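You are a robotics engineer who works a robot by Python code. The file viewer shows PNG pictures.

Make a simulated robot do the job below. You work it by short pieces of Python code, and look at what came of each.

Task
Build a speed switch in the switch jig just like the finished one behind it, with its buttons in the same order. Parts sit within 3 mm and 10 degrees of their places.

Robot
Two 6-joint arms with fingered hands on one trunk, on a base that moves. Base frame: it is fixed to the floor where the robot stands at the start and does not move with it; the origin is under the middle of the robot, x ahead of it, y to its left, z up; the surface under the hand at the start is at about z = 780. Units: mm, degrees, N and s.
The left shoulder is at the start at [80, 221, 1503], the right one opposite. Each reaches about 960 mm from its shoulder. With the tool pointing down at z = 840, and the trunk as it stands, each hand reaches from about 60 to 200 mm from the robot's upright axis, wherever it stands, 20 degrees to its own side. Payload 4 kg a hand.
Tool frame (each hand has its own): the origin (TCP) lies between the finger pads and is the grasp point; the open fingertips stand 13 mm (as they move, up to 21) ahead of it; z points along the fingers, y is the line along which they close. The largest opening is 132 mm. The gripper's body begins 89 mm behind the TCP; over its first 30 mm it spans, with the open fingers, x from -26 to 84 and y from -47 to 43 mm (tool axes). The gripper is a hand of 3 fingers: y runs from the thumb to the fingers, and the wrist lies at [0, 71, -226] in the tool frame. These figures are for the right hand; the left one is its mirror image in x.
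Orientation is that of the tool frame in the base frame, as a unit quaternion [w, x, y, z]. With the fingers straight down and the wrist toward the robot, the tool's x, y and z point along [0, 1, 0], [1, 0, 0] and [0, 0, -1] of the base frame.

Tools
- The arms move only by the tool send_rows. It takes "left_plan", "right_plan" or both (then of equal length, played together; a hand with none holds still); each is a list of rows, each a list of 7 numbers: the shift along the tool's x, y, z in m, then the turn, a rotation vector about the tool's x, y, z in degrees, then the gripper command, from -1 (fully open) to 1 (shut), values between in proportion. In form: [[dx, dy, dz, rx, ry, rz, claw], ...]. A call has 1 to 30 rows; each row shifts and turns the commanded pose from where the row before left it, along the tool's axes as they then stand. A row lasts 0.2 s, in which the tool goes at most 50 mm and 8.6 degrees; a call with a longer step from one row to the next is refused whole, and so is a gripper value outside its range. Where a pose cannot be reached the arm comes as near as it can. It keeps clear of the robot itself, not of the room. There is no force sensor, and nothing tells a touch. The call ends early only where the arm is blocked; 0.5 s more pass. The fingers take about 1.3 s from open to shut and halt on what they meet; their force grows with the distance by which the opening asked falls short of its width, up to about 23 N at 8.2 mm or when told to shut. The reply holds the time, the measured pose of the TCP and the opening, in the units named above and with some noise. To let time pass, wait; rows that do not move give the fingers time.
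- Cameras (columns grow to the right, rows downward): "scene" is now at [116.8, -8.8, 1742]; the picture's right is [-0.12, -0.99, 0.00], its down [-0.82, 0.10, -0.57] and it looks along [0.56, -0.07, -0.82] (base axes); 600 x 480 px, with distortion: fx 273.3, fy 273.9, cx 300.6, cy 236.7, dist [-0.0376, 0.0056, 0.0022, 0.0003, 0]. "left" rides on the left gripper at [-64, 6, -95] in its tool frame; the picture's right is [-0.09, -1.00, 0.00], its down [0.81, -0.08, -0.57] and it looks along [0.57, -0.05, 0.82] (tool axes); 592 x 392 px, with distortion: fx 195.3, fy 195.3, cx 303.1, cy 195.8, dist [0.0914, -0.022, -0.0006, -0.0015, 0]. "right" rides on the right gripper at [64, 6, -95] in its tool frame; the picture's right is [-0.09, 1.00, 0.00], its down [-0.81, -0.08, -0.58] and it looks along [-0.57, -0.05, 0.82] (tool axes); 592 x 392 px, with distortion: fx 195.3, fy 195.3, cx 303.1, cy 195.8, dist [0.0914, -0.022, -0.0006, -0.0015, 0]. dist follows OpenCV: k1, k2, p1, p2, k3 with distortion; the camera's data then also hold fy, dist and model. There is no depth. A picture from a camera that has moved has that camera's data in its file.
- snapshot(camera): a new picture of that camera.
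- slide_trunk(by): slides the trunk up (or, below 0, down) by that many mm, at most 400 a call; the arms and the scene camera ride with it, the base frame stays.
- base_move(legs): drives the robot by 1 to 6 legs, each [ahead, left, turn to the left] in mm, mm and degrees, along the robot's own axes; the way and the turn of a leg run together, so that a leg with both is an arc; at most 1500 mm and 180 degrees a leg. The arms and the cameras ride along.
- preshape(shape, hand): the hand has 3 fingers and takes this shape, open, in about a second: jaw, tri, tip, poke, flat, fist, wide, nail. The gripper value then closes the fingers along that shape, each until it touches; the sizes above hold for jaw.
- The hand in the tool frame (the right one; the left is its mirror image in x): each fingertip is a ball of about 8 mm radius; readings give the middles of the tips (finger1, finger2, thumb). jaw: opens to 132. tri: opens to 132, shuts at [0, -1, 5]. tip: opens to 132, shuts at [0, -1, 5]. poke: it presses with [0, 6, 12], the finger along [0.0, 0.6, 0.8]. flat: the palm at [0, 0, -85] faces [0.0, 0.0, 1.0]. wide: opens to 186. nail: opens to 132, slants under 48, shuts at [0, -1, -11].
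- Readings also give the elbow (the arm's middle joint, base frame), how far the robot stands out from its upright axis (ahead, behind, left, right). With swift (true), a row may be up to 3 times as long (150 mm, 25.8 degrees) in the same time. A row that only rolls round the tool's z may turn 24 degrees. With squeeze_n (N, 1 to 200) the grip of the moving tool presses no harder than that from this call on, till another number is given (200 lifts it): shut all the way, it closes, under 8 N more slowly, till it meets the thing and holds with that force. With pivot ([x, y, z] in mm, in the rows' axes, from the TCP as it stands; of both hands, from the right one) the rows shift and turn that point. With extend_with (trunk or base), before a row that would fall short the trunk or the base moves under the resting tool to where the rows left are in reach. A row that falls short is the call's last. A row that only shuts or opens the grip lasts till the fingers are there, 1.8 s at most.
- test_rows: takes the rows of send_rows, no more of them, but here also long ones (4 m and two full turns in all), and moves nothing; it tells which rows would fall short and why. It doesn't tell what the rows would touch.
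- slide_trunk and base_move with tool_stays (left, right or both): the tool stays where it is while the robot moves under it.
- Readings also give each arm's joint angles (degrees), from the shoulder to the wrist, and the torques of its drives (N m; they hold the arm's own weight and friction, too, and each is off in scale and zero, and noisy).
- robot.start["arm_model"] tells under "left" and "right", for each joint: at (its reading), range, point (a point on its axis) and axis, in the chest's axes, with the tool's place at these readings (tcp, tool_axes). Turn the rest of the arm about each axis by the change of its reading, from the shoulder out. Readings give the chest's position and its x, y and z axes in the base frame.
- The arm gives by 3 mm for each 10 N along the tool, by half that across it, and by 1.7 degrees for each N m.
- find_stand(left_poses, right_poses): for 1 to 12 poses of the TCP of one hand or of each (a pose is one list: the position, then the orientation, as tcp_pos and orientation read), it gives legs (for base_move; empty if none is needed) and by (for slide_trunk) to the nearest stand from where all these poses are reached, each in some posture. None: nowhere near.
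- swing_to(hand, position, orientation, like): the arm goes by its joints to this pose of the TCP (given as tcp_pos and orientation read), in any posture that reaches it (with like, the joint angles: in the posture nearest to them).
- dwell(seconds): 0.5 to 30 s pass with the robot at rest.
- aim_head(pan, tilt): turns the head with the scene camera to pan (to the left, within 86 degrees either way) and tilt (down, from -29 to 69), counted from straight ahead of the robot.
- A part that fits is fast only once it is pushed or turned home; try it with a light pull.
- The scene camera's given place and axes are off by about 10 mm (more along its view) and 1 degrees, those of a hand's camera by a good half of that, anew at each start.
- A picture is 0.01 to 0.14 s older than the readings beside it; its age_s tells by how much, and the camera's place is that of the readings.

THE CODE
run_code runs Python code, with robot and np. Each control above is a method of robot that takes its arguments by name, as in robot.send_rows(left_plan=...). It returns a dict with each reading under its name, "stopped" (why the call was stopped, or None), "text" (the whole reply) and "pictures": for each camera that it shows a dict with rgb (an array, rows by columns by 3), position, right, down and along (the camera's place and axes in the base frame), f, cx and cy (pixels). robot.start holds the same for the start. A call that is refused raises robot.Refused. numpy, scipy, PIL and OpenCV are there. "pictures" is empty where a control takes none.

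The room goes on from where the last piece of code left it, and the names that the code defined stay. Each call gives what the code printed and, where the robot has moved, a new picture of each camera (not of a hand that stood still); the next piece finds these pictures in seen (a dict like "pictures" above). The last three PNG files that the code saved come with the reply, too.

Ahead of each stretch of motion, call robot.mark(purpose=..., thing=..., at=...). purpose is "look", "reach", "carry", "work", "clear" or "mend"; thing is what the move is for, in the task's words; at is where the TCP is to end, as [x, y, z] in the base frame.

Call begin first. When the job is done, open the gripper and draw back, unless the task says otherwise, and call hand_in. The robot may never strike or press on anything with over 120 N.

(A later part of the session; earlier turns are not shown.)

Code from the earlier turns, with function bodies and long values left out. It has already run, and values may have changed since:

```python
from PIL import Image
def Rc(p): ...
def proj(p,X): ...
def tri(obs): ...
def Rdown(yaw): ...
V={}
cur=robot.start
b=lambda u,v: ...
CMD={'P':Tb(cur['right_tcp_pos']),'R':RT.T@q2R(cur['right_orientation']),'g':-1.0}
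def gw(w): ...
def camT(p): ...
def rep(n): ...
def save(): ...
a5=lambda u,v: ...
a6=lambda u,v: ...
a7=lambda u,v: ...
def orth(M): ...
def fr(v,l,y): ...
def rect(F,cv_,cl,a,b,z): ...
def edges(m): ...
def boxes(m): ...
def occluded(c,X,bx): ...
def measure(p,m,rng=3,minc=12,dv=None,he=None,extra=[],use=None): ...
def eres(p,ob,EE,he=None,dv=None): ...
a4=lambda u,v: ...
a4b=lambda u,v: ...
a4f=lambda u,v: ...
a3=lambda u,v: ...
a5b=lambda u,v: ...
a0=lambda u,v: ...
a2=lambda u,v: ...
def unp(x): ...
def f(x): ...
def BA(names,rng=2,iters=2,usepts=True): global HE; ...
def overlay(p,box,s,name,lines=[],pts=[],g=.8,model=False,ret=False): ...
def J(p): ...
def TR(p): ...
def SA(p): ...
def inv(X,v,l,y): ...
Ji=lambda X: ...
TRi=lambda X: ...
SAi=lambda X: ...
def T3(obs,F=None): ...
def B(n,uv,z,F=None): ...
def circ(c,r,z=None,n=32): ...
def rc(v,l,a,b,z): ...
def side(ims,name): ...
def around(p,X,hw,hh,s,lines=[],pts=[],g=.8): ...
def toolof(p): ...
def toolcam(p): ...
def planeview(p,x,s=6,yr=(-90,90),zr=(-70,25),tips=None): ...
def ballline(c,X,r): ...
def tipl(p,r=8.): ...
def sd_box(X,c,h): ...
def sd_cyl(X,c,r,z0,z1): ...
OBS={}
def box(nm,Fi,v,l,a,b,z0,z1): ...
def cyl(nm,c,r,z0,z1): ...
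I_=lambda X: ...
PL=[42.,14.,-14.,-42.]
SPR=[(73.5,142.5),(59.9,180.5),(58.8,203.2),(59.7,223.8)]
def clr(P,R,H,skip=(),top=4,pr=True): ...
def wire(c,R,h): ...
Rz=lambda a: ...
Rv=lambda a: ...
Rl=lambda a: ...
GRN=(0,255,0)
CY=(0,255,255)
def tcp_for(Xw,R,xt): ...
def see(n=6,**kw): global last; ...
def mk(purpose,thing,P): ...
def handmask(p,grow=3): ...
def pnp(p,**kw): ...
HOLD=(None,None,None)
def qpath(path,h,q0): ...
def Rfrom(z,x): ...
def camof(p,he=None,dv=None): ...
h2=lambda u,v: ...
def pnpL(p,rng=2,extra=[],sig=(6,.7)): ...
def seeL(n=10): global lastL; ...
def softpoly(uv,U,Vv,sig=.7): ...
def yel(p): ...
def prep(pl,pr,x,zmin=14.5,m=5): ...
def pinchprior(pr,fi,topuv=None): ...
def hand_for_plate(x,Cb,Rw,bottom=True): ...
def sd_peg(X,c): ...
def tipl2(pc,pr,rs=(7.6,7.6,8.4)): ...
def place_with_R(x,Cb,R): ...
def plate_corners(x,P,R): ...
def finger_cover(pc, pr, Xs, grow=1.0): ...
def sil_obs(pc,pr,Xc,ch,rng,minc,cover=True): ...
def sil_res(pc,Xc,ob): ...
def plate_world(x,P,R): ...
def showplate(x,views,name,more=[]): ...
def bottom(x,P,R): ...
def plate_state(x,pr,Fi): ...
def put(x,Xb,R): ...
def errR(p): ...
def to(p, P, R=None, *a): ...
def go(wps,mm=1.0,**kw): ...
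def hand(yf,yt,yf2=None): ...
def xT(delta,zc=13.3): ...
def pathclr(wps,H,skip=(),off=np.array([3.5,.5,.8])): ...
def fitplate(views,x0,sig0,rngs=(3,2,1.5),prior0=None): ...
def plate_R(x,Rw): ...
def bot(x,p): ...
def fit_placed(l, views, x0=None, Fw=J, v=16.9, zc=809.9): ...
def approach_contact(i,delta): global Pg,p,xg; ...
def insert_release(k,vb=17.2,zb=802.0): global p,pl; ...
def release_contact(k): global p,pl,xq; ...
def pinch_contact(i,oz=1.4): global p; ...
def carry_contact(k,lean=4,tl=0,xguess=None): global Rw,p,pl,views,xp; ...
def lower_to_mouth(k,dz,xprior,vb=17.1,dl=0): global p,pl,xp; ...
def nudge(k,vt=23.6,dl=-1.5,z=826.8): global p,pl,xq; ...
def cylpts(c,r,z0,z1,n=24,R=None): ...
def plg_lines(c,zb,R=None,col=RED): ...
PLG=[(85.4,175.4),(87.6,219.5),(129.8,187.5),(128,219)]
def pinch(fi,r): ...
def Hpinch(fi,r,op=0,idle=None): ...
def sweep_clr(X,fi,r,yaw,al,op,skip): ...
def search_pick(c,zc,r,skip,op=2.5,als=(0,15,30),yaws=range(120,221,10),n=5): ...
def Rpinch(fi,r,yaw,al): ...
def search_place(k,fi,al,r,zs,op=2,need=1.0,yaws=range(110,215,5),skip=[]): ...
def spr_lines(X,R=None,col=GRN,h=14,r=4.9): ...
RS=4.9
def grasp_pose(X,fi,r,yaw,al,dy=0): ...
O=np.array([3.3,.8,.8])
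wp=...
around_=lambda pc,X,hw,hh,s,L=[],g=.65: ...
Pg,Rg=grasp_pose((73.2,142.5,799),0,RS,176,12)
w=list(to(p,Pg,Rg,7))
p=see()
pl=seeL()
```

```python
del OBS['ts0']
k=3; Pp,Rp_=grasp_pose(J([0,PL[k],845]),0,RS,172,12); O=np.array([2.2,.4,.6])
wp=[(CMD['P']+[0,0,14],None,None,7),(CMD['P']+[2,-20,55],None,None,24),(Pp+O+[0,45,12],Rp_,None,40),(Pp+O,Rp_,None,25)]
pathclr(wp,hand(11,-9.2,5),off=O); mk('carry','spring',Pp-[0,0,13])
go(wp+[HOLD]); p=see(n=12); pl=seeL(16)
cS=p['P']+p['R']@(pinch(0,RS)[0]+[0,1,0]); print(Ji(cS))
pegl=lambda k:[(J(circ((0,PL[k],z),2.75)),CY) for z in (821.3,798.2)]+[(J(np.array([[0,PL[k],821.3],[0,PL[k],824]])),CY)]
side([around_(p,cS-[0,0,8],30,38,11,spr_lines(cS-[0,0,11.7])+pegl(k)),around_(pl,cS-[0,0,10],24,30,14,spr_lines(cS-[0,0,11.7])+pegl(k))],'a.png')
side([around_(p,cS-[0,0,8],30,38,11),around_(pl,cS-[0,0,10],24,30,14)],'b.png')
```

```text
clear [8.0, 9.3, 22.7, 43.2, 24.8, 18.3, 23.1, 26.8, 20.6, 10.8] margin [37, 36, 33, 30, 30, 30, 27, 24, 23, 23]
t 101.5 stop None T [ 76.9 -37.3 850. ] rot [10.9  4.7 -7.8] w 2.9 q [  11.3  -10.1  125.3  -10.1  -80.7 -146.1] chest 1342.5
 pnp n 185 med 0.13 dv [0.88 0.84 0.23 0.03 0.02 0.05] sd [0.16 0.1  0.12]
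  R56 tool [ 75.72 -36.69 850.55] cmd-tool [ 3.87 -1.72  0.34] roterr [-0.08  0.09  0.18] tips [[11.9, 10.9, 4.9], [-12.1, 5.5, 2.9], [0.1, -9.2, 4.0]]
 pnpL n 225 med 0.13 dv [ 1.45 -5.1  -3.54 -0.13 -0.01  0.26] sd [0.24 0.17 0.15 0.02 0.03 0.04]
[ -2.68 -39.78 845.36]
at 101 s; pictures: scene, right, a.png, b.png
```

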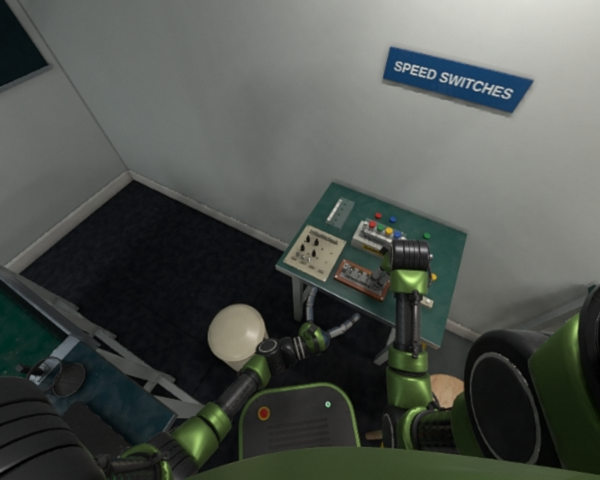

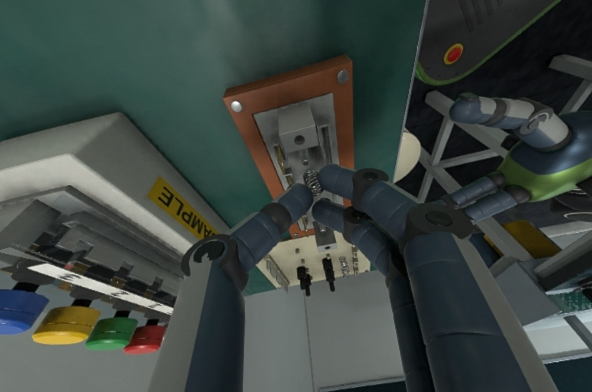

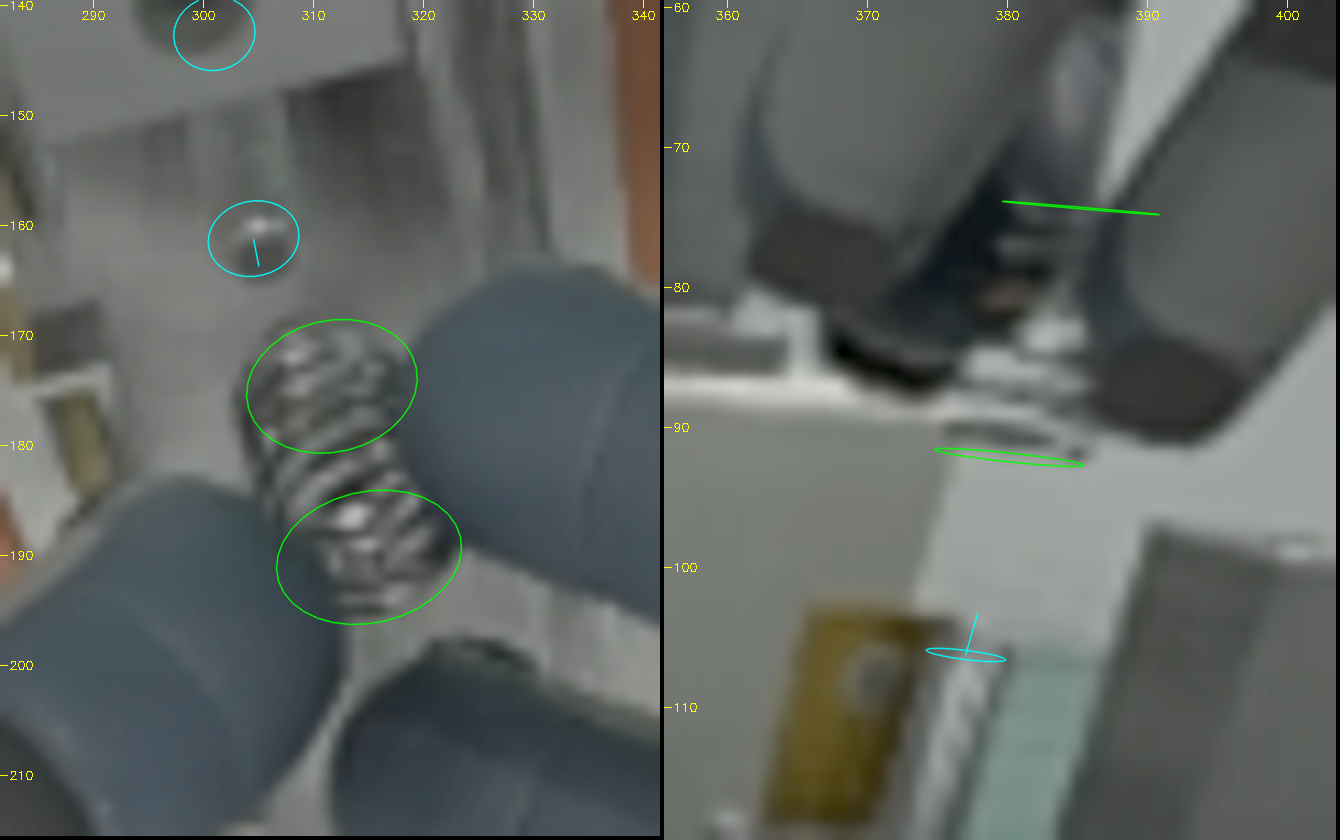

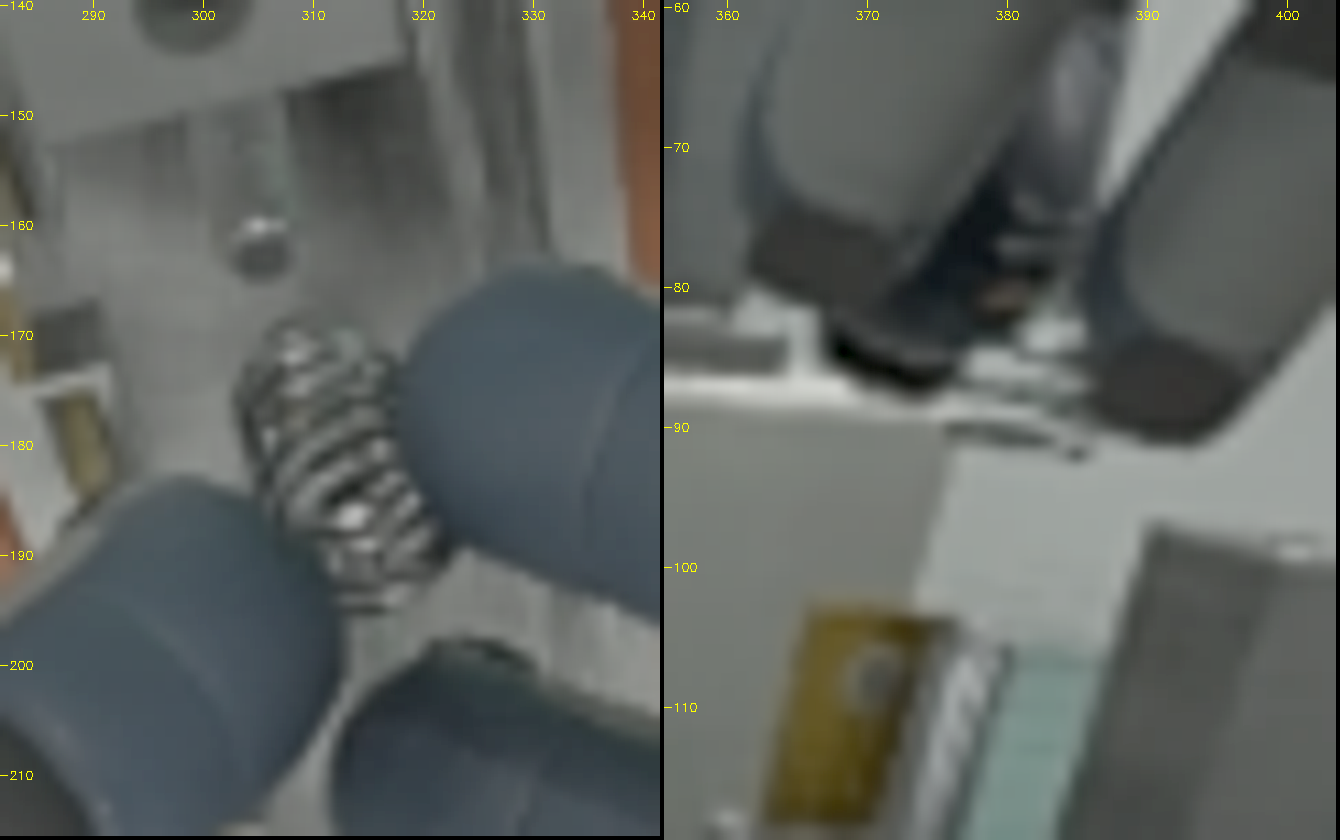

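```python
def tri2(uvr,uvl,pr=None,plc=None):
    pr=pr or p; plc=plc or pl
    X,e=tri([(camof(pr),uvr),(camof(plc),uvl)]); print(' J',Ji(X),'err',np.round(e,1).tolist()); return pr['R'].T@(X-pr['P'])
sb=tri2((310.3,174.5),(380.8,90.9)); stp=tri2((315,189.3),(385,74.2)); print(sb,stp,p['R']@(stp-sb))
def held_lines(pr,b,t,r=4.9,col=GRN):
    B_=pr['P']+pr['R']@b; T_=pr['P']+pr['R']@t; z=(T_-B_)/np.linalg.norm(T_-B_); R=Rfrom(z,[1,0,0])
    return [(B_+circ((0,0,0),r)@R.T,col),(T_+circ((0,0,0),r)@R.T,col)]
def move_pt(b,X,step=4,R=None,extra=[]):
    R_=p['R'] if R is None else R; P=np.array(X)-R_@b
    return go([to(p,P,R,step)]+extra)
def show_held(b,t,k,r=4.9,name='a.png',s=11):
    c=p['P']+p['R']@b; L=held_lines(p,b,t,r)+pegl(k)[:1]+pegl(k)[2:]; print('foot',Ji(c))
    side([around_(p,c+[0,0,3],28,32,s,L),around_(pl,c,22,26,14,L)],name)
clr(J([0,-42,820])-p['R']@sb,p['R'],hand(10.9,-9.2,5)); clr(J([0,-42,820])-p['R']@sb,p['R'],hand(13.5,-14))
move_pt(sb,J([0,-42,826]),4.5); p=see(n=10); pl=seeL(12); show_held(sb,stp,3)
```

```text
J [ -1.8  -40.71 834.52] err [[-0.1, 0.4], [0.2, 0.2]]
 J [ -2.65 -39.88 847.48] err [[-0.1, 0.7], [0.2, 0.4]]
[ 8.93 -1.01 14.62] [5.86 1.18 2.16] [-0.84  0.84 12.96]
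[(2.1, 'c3', 'th:0'), (3.7, 'post-1', 'f1:0'), (4.0, 'peg3', 'th:0'), (5.3, 'peg2', 'f2:0')]
[(0.1, 'c3', 'th:0'), (4.6, 'post-1', 'f1:0'), (6.6, 'peg3', 'f1:0'), (8.6, 'peg2', 'f2:0')]
t 102.3 stop None T [ 80.4 -40.2 841.8] rot [10.7  4.8 -7.8] w 2.9 q [  11.8  -10.2  123.9  -10.   -79.3 -146.3] chest 1342.5
 pnp n 191 med 0.13 dv [ 0.04  1.55 -0.12  0.   -0.01  0.01] sd [0.16 0.1  0.11]
  R57 tool [ 78.72 -38.6  842.18] cmd-tool [ 2.67 -1.12  0.19] roterr [-0.23  0.11  0.2 ] tips [[11.9, 10.9, 4.9], [-12.1, 5.5, 2.9], [0.1, -9.2, 4.0]]
 pnpL n 211 med 0.12 dv [ 1.44 -5.05 -3.58 -0.14 -0.01  0.26] sd [0.24 0.16 0.15 0.02 0.03 0.04]
foot [  1.21 -42.64 826.17]
at 102 s; pictures: scene, right, a.png
```

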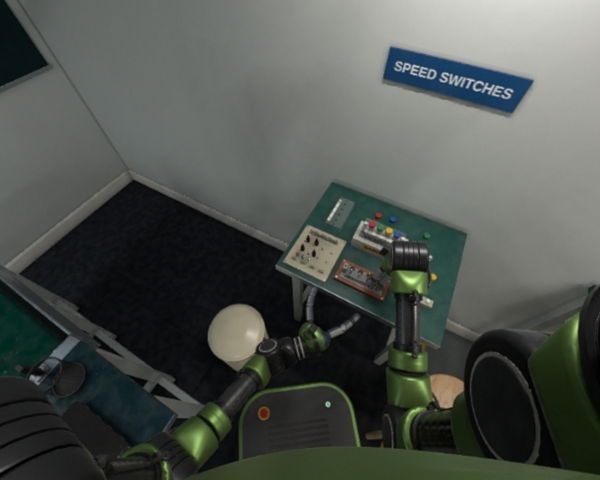

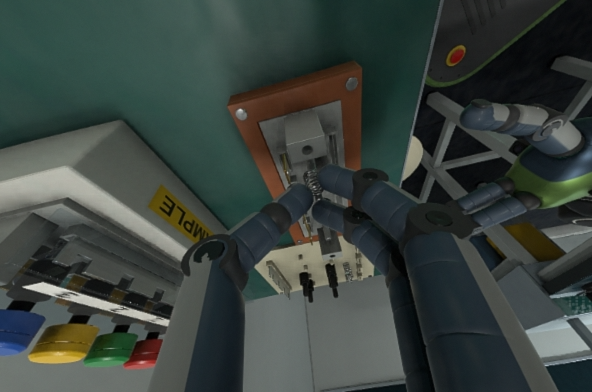

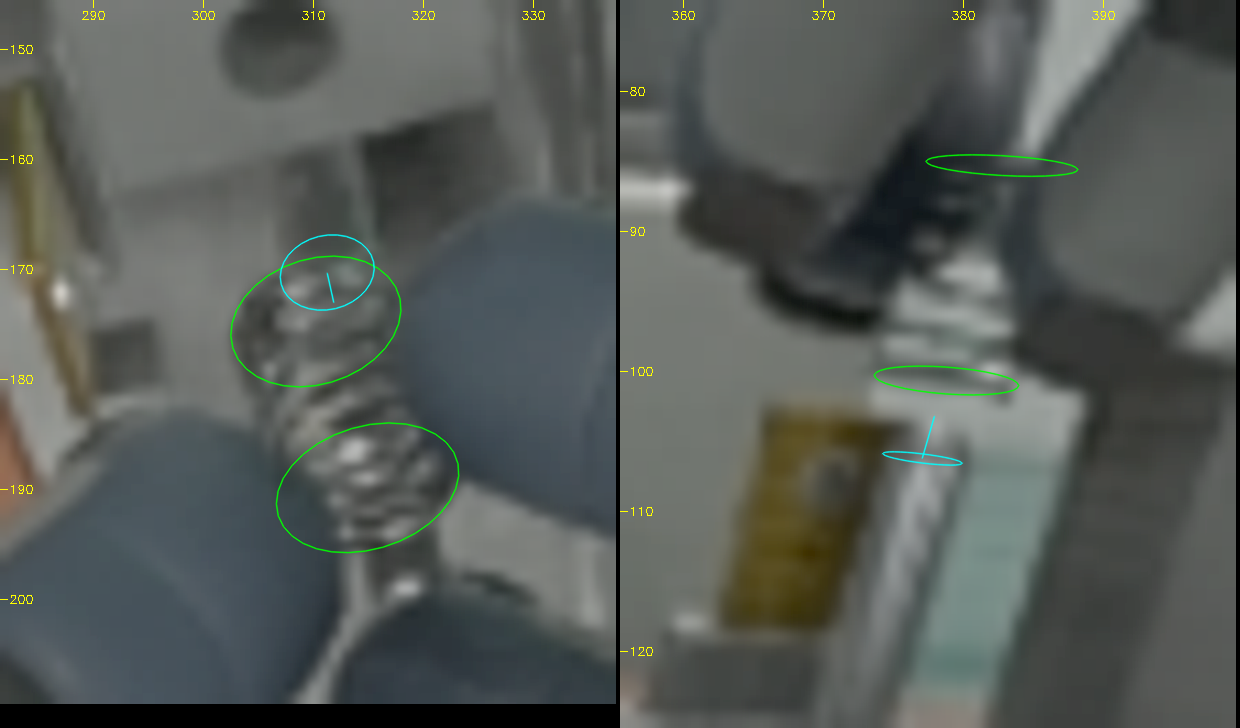

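```python
import inspect
p=see(); pl=seeL(); show_held(sb,stp,3); print(Ji(p['P']+p['R']@stp)); print(cur['text'] if 'text' in cur else cur)
```

```text
pnp n 191 med 0.13 dv [ 0.03  1.54 -0.12  0.   -0.01  0.01] sd [0.16 0.1  0.11]
  R58 tool [ 78.71 -38.61 842.18] cmd-tool [ 2.68 -1.12  0.19] roterr [-0.23  0.11  0.2 ] tips [[11.9, 10.9, 4.9], [-12.1, 5.5, 2.9], [0.1, -9.2, 4.0]]
 pnpL n 213 med 0.12 dv [ 1.46 -5.02 -3.6  -0.14 -0.02  0.26] sd [0.24 0.16 0.15 0.02 0.03 0.04]
foot [  1.2  -42.64 826.17]
[  0.36 -41.77 839.13]
time: 102.3
left_tcp_pos: [612.1, 86.7, 790.9]
left_orientation: [0.703, 0.166, 0.67, -0.173]
left_grip_width: 131.9
left_shape: jaw
left_fingertips: [[-11.9, 74.0, 4.3], [12.2, 73.7, 4.2], [-0.5, -74.9, 4.6]]
left_joint angles: [-42.5, -11.8, 0.0, 75.0, 122.0, -47.0, -42.6]
left_joint torques: [0.61, 4.04, -0.13, 5.94, 0.49, -0.6, -0.11]
left_elbow: [197.2, 395.0, 967.8]
right_tcp_pos: [690.9, -35.5, 841.8]
right_orientation: [0.054, -0.498, 0.861, 0.087]
right_grip_width: 2.9
right_shape: tip
right_fingertips: [[11.9, 10.9, 4.9], [-12.1, 5.5, 2.9], [0.1, -9.2, 4.0]]
right_joint angles: [11.8, -10.2, 0.0, 123.9, -10.0, -79.3, -146.3]
right_joint torques: [1.22, 5.22, -1.06, 6.26, -0.1, 0.34, 0.49]
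right_elbow: [299.0, -51.8, 966.1]
right joints allow a turn about the tool's z of: [60.0, -20.0]
trunk travel left (down, up): [-595.0, 245.0]
robot x, y, heading: [200.7, 147.4, 12.9]
stands out: [484.0, 290.0, 328.0, 375.0]
chest position: [200.2, 143.9, 1342.5]
chest axes: [[0.9745, 0.2244, -0.0011], [-0.2244, 0.9745, 0.0004], [0.0012, -0.0001, 1.0]]
head pan, tilt: [-6.7, 55.2]
at 102 s; pictures: a.png
```

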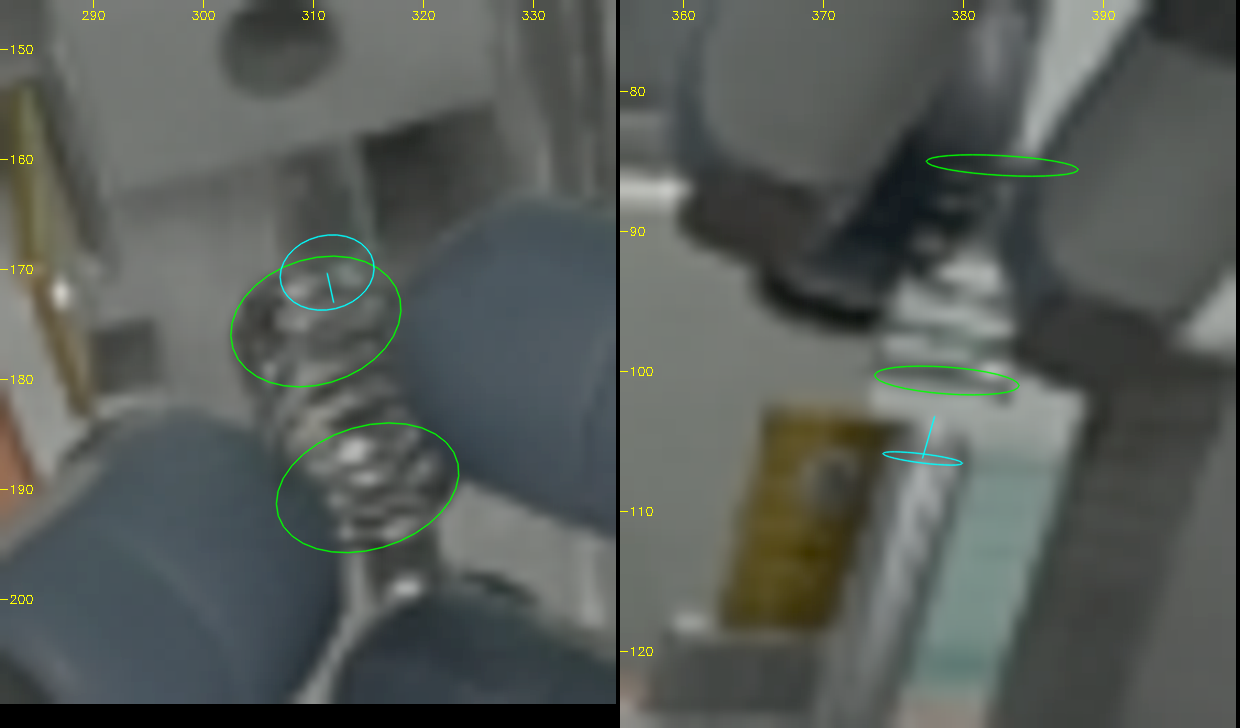

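```python
mk('carry','spring',J([0,-42,820])-p['R']@sb)
r=move_pt(sb,J([-0.1,-42,823.6]),3)
p=see(); pl=seeL(); show_held(sb,stp,3)
```

```text
t 103.0 stop None T [ 78.9 -39.5 837.8] rot [10.7  4.8 -7.8] w 2.9 q [  11.6  -10.4  123.7  -10.1  -78.8 -146. ] chest 1342.4
 pnp n 180 med 0.14 dv [ 0.39 -0.02 -0.18  0.03  0.02 -0.04] sd [0.15 0.1  0.11]
  R59 tool [ 77.82 -37.98 839.61] cmd-tool [ 2.27 -1.09  0.19] roterr [-0.24  0.02  0.16] tips [[11.9, 10.9, 4.9], [-12.1, 5.5, 2.9], [0.1, -9.2, 4.0]]
 pnpL n 207 med 0.12 dv [ 1.42 -5.01 -3.62 -0.14 -0.02  0.25] sd [0.24 0.17 0.15 0.03 0.03 0.04]
foot [  0.32 -42.02 823.6 ]
at 103 s; pictures: scene, a.png
```

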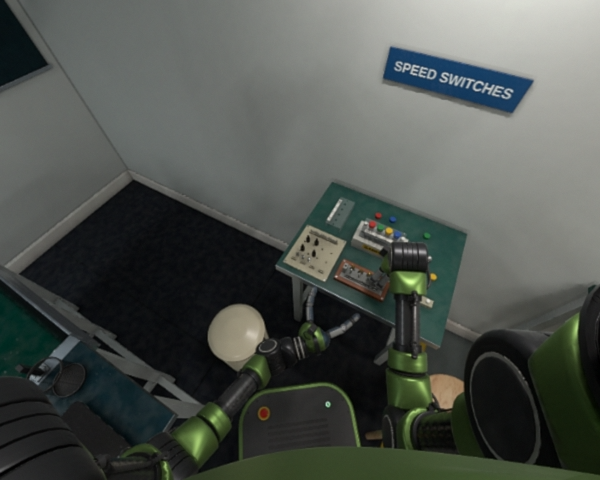

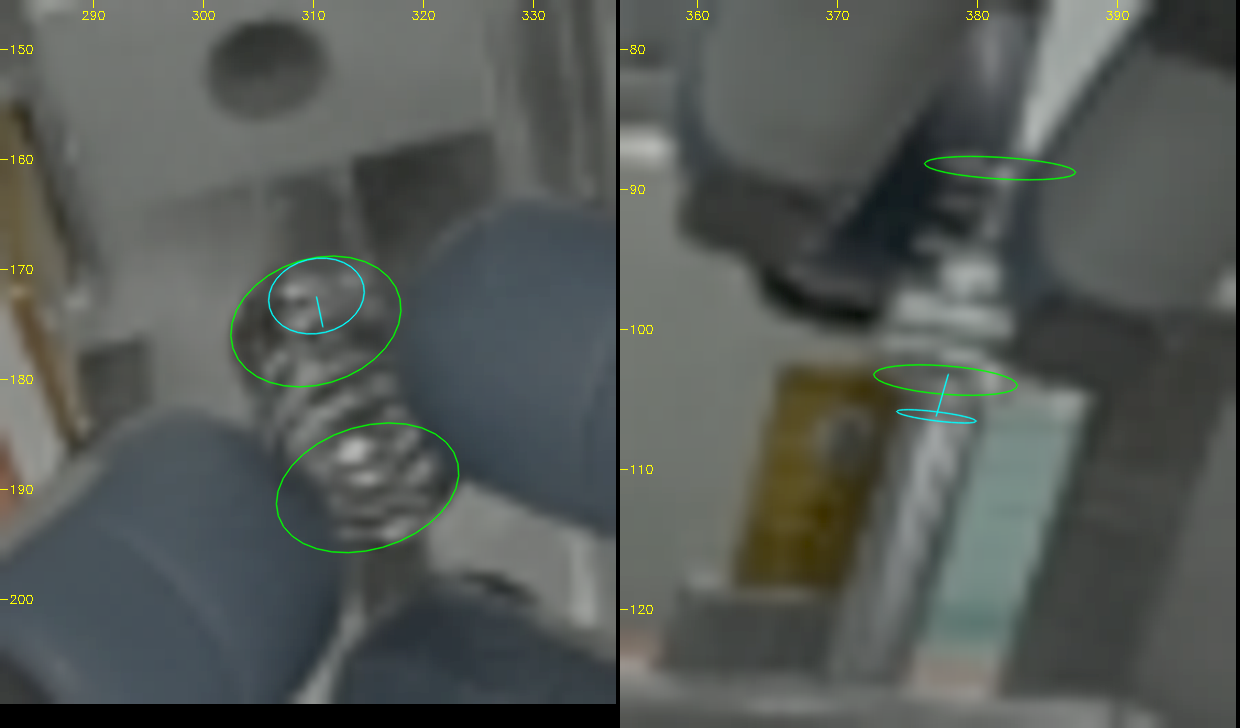

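```python
t=p['tips']
for z in (821,820,819,818):
    P=J([0,-42,z])-p['R']@sb
    print(z); clr(P,p['R'],hand(t[0][1],t[2][1],t[1][1]),skip=['peg3']); clr(P,p['R'],hand(t[0][1]+1.5,t[2][1]-2.5,t[0][1]+1.5),skip=['peg3'])
r=move_pt(sb,J([0.1,-42,819.3]),3)
p=see(); pl=seeL(); show_held(sb,stp,3)
```

```text
821
[(3.0, 'c3', 'th:0'), (3.9, 'post-1', 'f1:0'), (6.1, 'peg2', 'f2:0'), (11.5, 'c2', 'th:0')]
[(1.8, 'c3', 'th:0'), (4.4, 'post-1', 'f1:0'), (8.7, 'peg2', 'f2:0'), (11.0, 'c2', 'th:0')]
820
[(2.1, 'c3', 'th:0'), (3.7, 'post-1', 'f1:0'), (5.3, 'peg2', 'f2:0'), (11.0, 'c2', 'th:0')]
[(0.8, 'c3', 'th:0'), (4.2, 'post-1', 'f1:0'), (7.9, 'peg2', 'f2:0'), (10.5, 'c2', 'th:0')]
819
[(1.3, 'c3', 'th:0'), (3.7, 'post-1', 'f1:0'), (4.5, 'peg2', 'f2:0'), (10.5, 'c2', 'th:0')]
[(-0.1, 'c3', 'th:0'), (4.2, 'post-1', 'f1:0'), (7.2, 'peg2', 'f2:0'), (10.1, 'c2', 'th:0')]
818
[(0.5, 'c3', 'th:0'), (3.7, 'peg2', 'f2:0'), (3.7, 'post-1', 'f1:0'), (10.1, 'c2', 'th:0')]
[(-1.0, 'c3', 'th:0'), (4.2, 'post-1', 'f1:0'), (6.5, 'peg2', 'f2:0'), (9.7, 'c2', 'th:0')]
t 103.8 stop None T [ 79.3 -39.7 835.5] rot [10.7  4.8 -7.8] w 2.9 q [  11.6  -10.6  123.2  -10.1  -78.1 -145.9] chest 1342.4
 pnp n 179 med 0.12 dv [ 0.75  0.44  0.17  0.07  0.03 -0.03] sd [0.14 0.1  0.11]
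  R60 tool [ 77.6  -38.29 835.46] cmd-tool [ 2.27 -0.75  0.05] roterr [-0.25  0.02  0.18] tips [[11.9, 10.9, 4.9], [-12.1, 5.5, 2.9], [0.1, -9.2, 4.0]]
 pnpL n 206 med 0.12 dv [ 1.43 -5.01 -3.61 -0.14 -0.03  0.25] sd [0.24 0.16 0.15 0.03 0.03 0.04]
foot [  0.11 -42.34 819.44]
at 104 s; pictures: scene, right, a.png
```

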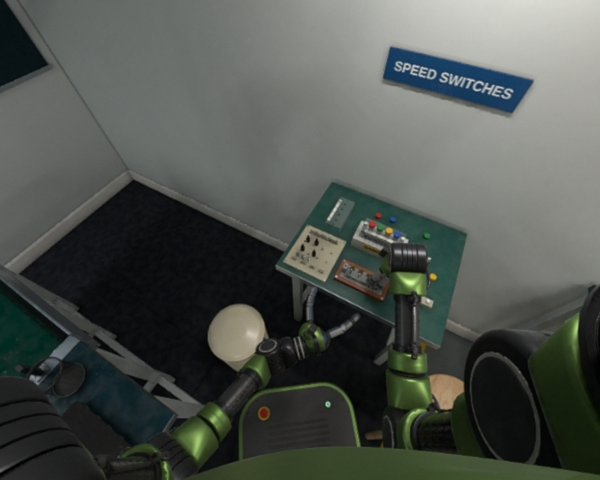

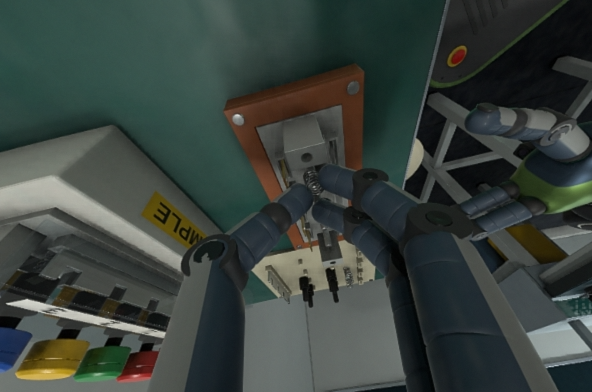

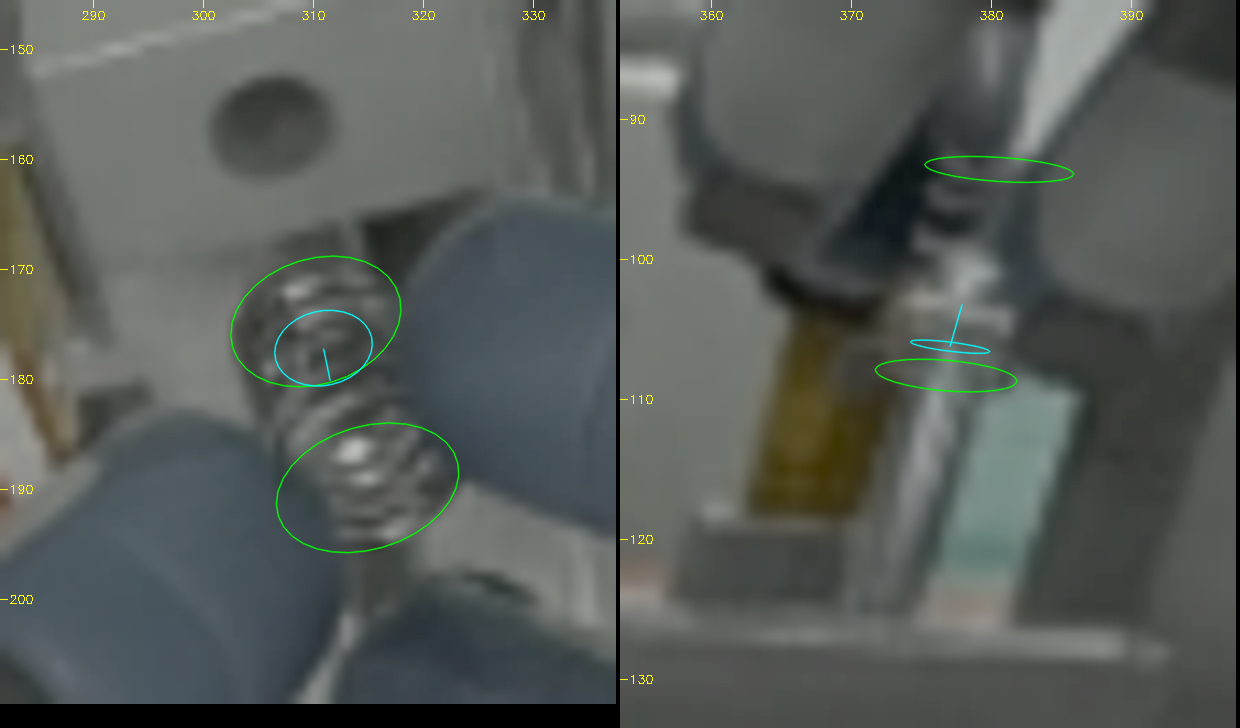

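```python
mk('clear','spring',CMD['P']+[0,0,18])
r=go([(None,None,gw(9.5),5)]+[HOLD]*1 if False else [(None,None,gw(9.5),5)])
p=see(); pl=seeL()
L=spr_lines(J([0,-42,798.2])) if False else []
side([around_(p,J([0,-42,815]),34,40,9,[]),around_(pl,J([0,-42,815]),26,30,12,[])],'a.png')
print(HOLD)
```

```text
t 105.1 stop None T [ 79.3 -39.7 835.4] rot [10.7  4.8 -7.8] w 9.3 q [  11.6  -10.6  123.2  -10.1  -78.1 -145.9] chest 1342.4
 pnp n 192 med 0.1 dv [ 0.78  0.4   0.19  0.08  0.02 -0.02] sd [0.14 0.1  0.11]
  R61 tool [ 77.66 -38.32 835.3 ] cmd-tool [ 2.21 -0.72  0.21] roterr [-0.24 -0.01  0.19] tips [[12.0, 12.2, 6.0], [-11.3, 10.9, 5.0], [-0.4, -12.6, 3.6]]
 pnpL n 205 med 0.11 dv [ 1.42 -4.97 -3.61 -0.15 -0.03  0.25] sd [0.24 0.16 0.15 0.03 0.03 0.04]
(None, None, None)
at 105 s; pictures: scene, right, a.png
```

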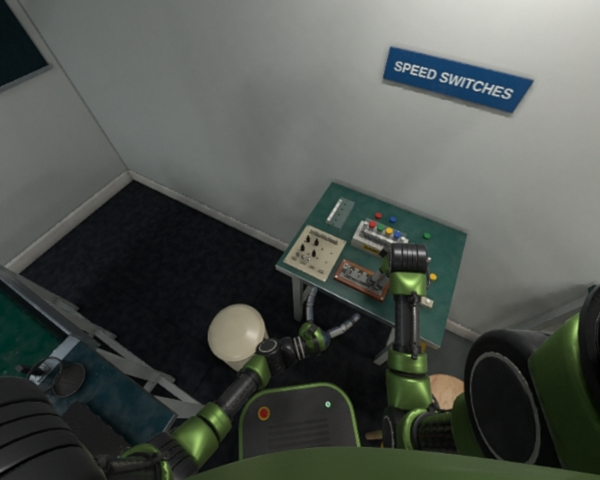

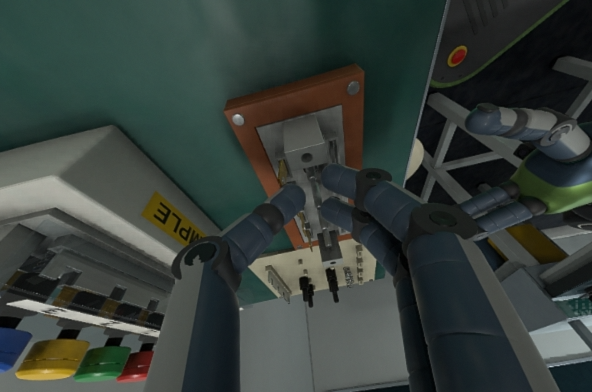

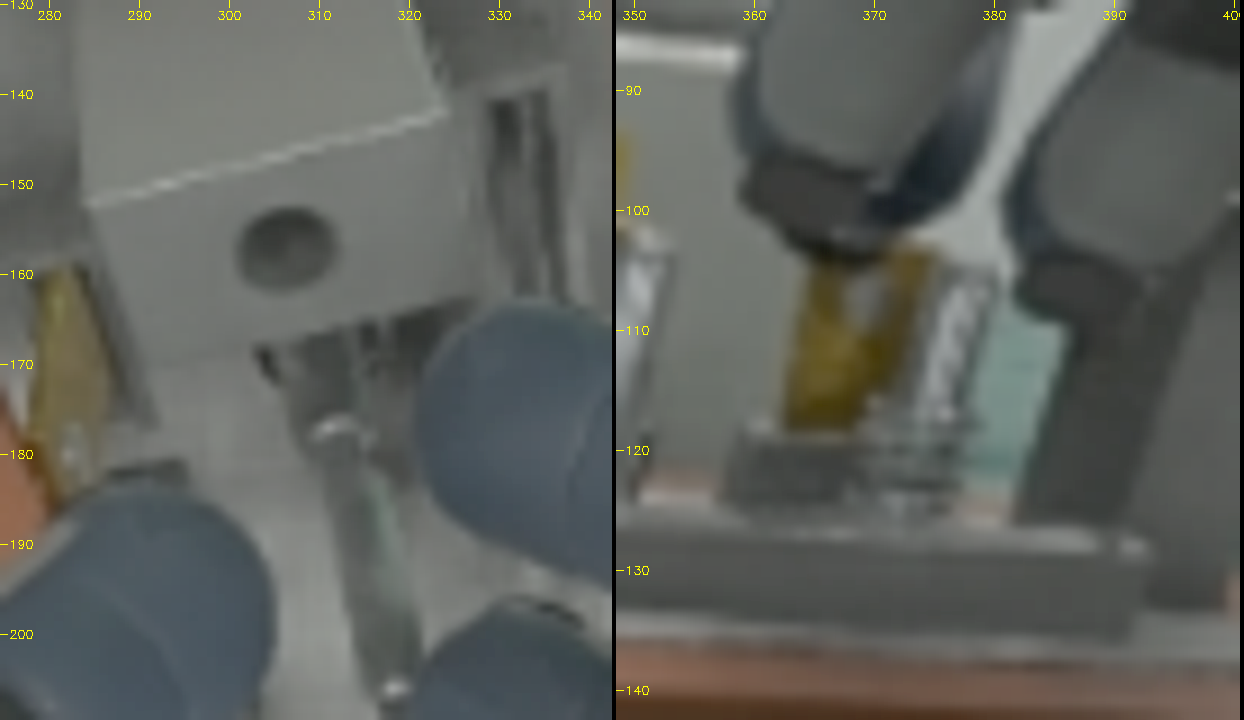

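```python
print(list(OBS.keys())); print(SPR,PLG,RS)
for k in list(V.keys())[-16:]:
    v=V[k]; print(k, np.round(v.get('P',[0,0,0]),1))
o=search_pick(SPR[2],799.5,RS,['ts2'],op=2,als=(0,10,20,30),yaws=range(130,221,5),n=10)
o=search_pick(SPR[1],799.5,RS,['ts1'],op=2,als=(0,10,20,30),yaws=range(130,221,5),n=6)
o=search_pick(SPR[3],799.5,RS,['ts3'],op=2,als=(0,10,20,30),yaws=range(130,221,5),n=6)
```

```text
['table', 'jig', 'tray', 'ped', 'sample', 'samplebtn', 'wall', 'longslot', 'tbar', 'post1', 'post-1', 'peg0', 'rim0', 'peg1', 'rim1', 'peg2', 'rim2', 'peg3', 'rim3', 'trim0', 'trim1', 'trim2', 'trim3', 'ts1', 'ts2', 'ts3', 'tpega0', 'tpega1', 'tpega2', 'tpega3', 'tpegb0', 'tpegb1', 'tpegb2', 'tpegb3', 'c3', 'c2', 'c0', 'c1', 'tpb0', 'tps0', 'tpb1', 'tps1', 'tpb2', 'tps2', 'tpb3', 'tps3']
[(73.5, 142.5), (59.9, 180.5), (58.8, 203.2), (59.7, 223.8)] [(85.4, 175.4), (87.6, 219.5), (129.8, 187.5), (128, 219)] 4.9
R54 [ 73.3 148.1 804.4]
L31 [0 0 0]
R55 [ 73.9 147.5 804.5]
L32 [0 0 0]
R56 [ 75.7 -36.7 850.5]
L33 [0 0 0]
R57 [ 78.7 -38.6 842.2]
L34 [0 0 0]
R58 [ 78.7 -38.6 842.2]
L35 [0 0 0]
R59 [ 77.8 -38.  839.6]
L36 [0 0 0]
R60 [ 77.6 -38.3 835.5]
L37 [0 0 0]
R61 [ 77.7 -38.3 835.3]
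L38 [0 0 0]
[(np.float64(0.9), 'f2', 165, 30, 9), (np.float64(0.7), 'f2', 160, 20, 9), (np.float64(0.7), 'f2', 160, 30, 7), (np.float64(0.6), 'f2', 170, 30, 11), (np.float64(0.4), 'f2', 155, 30, 6), (np.float64(0.3), 'f2', 155, 20, 7), (np.float64(-0.1), 'f2', 160, 10, 13), (np.float64(-0.0), 'f2', 175, 30, 13), (np.float64(-0.3), 'f2', 165, 20, 11), (np.float64(-0.9), 'f2', 150, 30, 4)]
[(np.float64(-0.0), 'f1', 210, 30, 9), (np.float64(-0.1), 'f1', 210, 20, 12), (np.float64(-0.4), 'f1', 210, 10, 14), (np.float64(-0.3), 'f1', 215, 20, 6), (np.float64(-0.3), 'f1', 215, 30, 4), (np.float64(-0.7), 'f1', 215, 10, 8)]
[(np.float64(0.6), 'f1', 200, 20, 27), (np.float64(0.2), 'f1', 200, 30, 24), (np.float64(-0.1), 'f1', 200, 10, 28), (np.float64(-0.2), 'f1', 205, 10, 23), (np.float64(-0.5), 'f1', 195, 10, 34), (np.float64(-0.5), 'f1', 195, 20, 33)]
at 105 s; pictures: none, as the robot has not moved
```

```python
for k in ['R51','R52','R53','R54']:
    print(k,np.round(V[k].get('P',[0,0,0]),1))
L=[]
for i in (1,2,3): L+=spr_lines([*SPR[i],787.3])
for c in PLG: L+=plg_lines(c,787.3)
a=around_(V['R53'],[80,195,795],70,55,5,[]); b=around_(V['R53'],[80,195,795],70,55,5,L)
side([a,b],'a.png')
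Image.fromarray(V['R53']['rgb']).resize((1184,784),Image.BICUBIC).save('b.png')
```

```text
R51 [102.6  17.2 832.5]
R52 [ 94.2  16.  833.5]
R53 [ 75.  147.6 823.6]
R54 [ 73.3 148.1 804.4]
at 105 s; pictures: a.png, b.png
```

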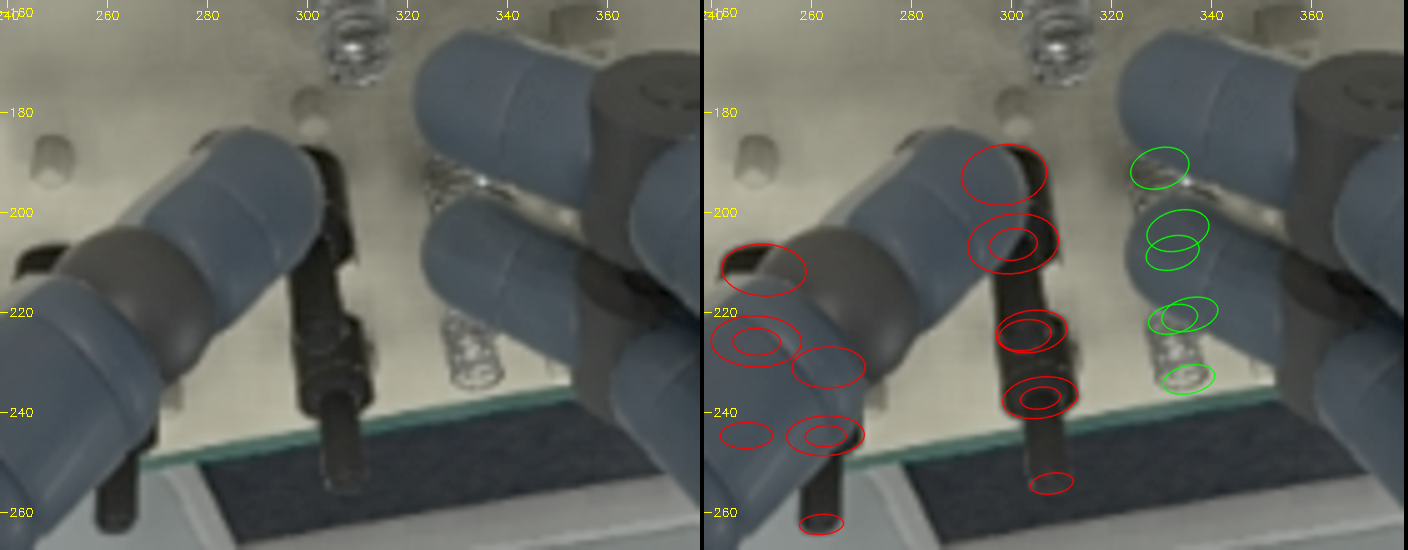

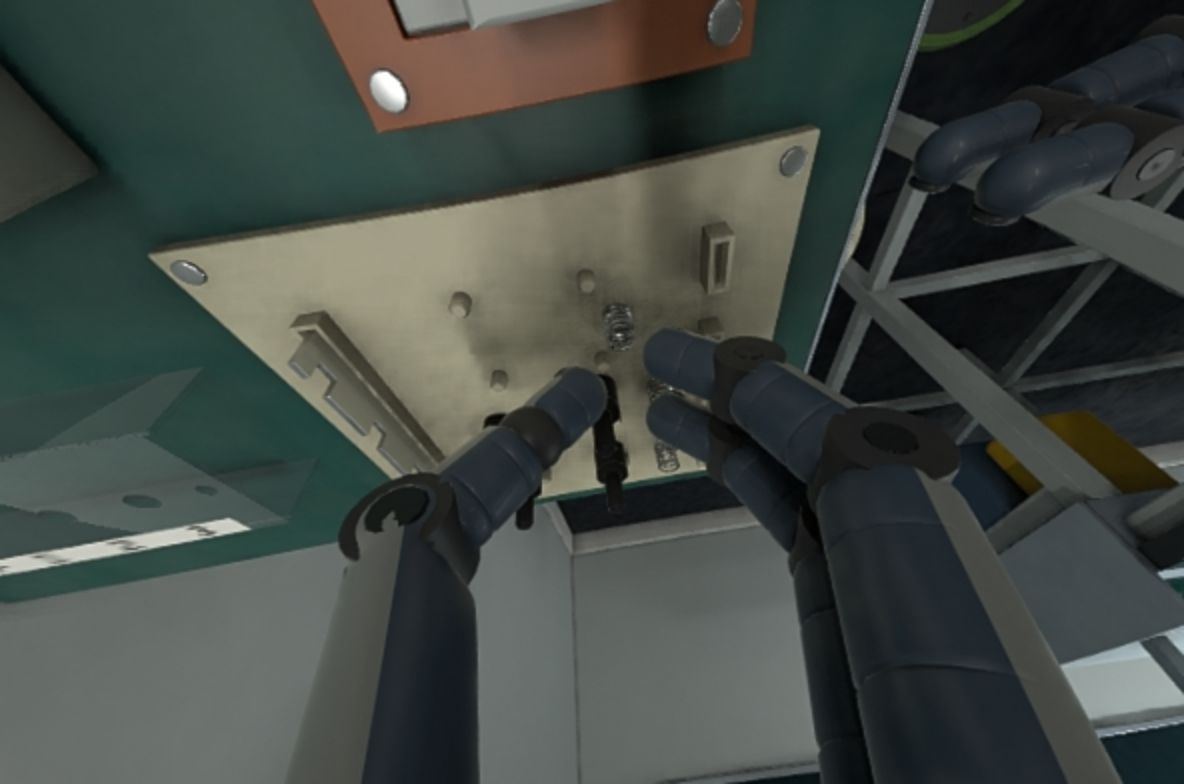

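```python
print(TR([61,0,800]), TR([61,50,800]), TR([0,0,0]))
c=TR([61,0,800])
res=[]
for k,v in V.items():
    try:
        cm=camof(v); X=np.array([TR([61,-53,800]),c,TR([61,53,800])]); dc=(X-cm['position'])@Rc(cm).T
        if (dc[:,2]>20).all():
            u=proj(cm,X)
            if (u[:,0]>0).all() and (u[:,0]<592).all() and (u[:,1]>0).all() and (u[:,1]<392).all(): res.append((round(np.linalg.norm(u[0]-u[2])),k,np.round(cm['position']).tolist()))
    except Exception as e: pass
res.sort(reverse=True); print(res[:25])
```

```text
[164.22 176.9  800.  ] [164.63 226.89 800.  ] [103.22 177.4    0.  ]
[(204, 'R19', [92.0, 93.0, 911.0]), (197, 'R18', [92.0, 92.0, 914.0]), (194, 'R17', [91.0, 94.0, 918.0]), (173, 'R16', [88.0, 94.0, 926.0]), (164, 'R21', [-4.0, 186.0, 904.0]), (153, 'R20', [-3.0, 187.0, 917.0]), (135, 'R30', [-5.0, 152.0, 905.0]), (127, 'R29', [-3.0, 154.0, 918.0]), (123, 'R54', [75.0, 63.0, 881.0]), (122, 'R55', [75.0, 62.0, 881.0]), (121, 'R4', [39.0, -2.0, 926.0]), (115, 'R53', [76.0, 62.0, 900.0]), (114, 'R7', [70.0, 88.0, 950.0]), (114, 'R39', [-3.0, 117.0, 904.0]), (114, 'R38', [-4.0, 119.0, 905.0]), (114, 'R13', [41.0, 57.0, 904.0]), (111, 'R9', [72.0, 74.0, 925.0]), (111, 'R8', [72.0, 74.0, 925.0]), (111, 'R11', [73.0, 73.0, 923.0]), (111, 'R10', [73.0, 73.0, 923.0]), (109, 'R12', [41.0, 57.0, 915.0]), (108, 'R37', [-3.0, 117.0, 916.0]), (101, 'R15', [41.0, 57.0, 934.0]), (101, 'R14', [41.0, 57.0, 934.0]), (99, 'R47', [-4.0, 84.0, 904.0])]
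at 105 s; pictures: none, as the robot has not moved
```

```python
c=TR([61,0,798])
side([around_(V['R19'],c,75,110,4.5,[]),around_(V['R21'],c,95,110,4.5,[])],'a.png')
side([around_(V['R54'],c,70,70,5,[]),around_(V['R20'],c,90,70,5,[])],'b.png')
```

```text
at 105 s; pictures: a.png, b.png
```

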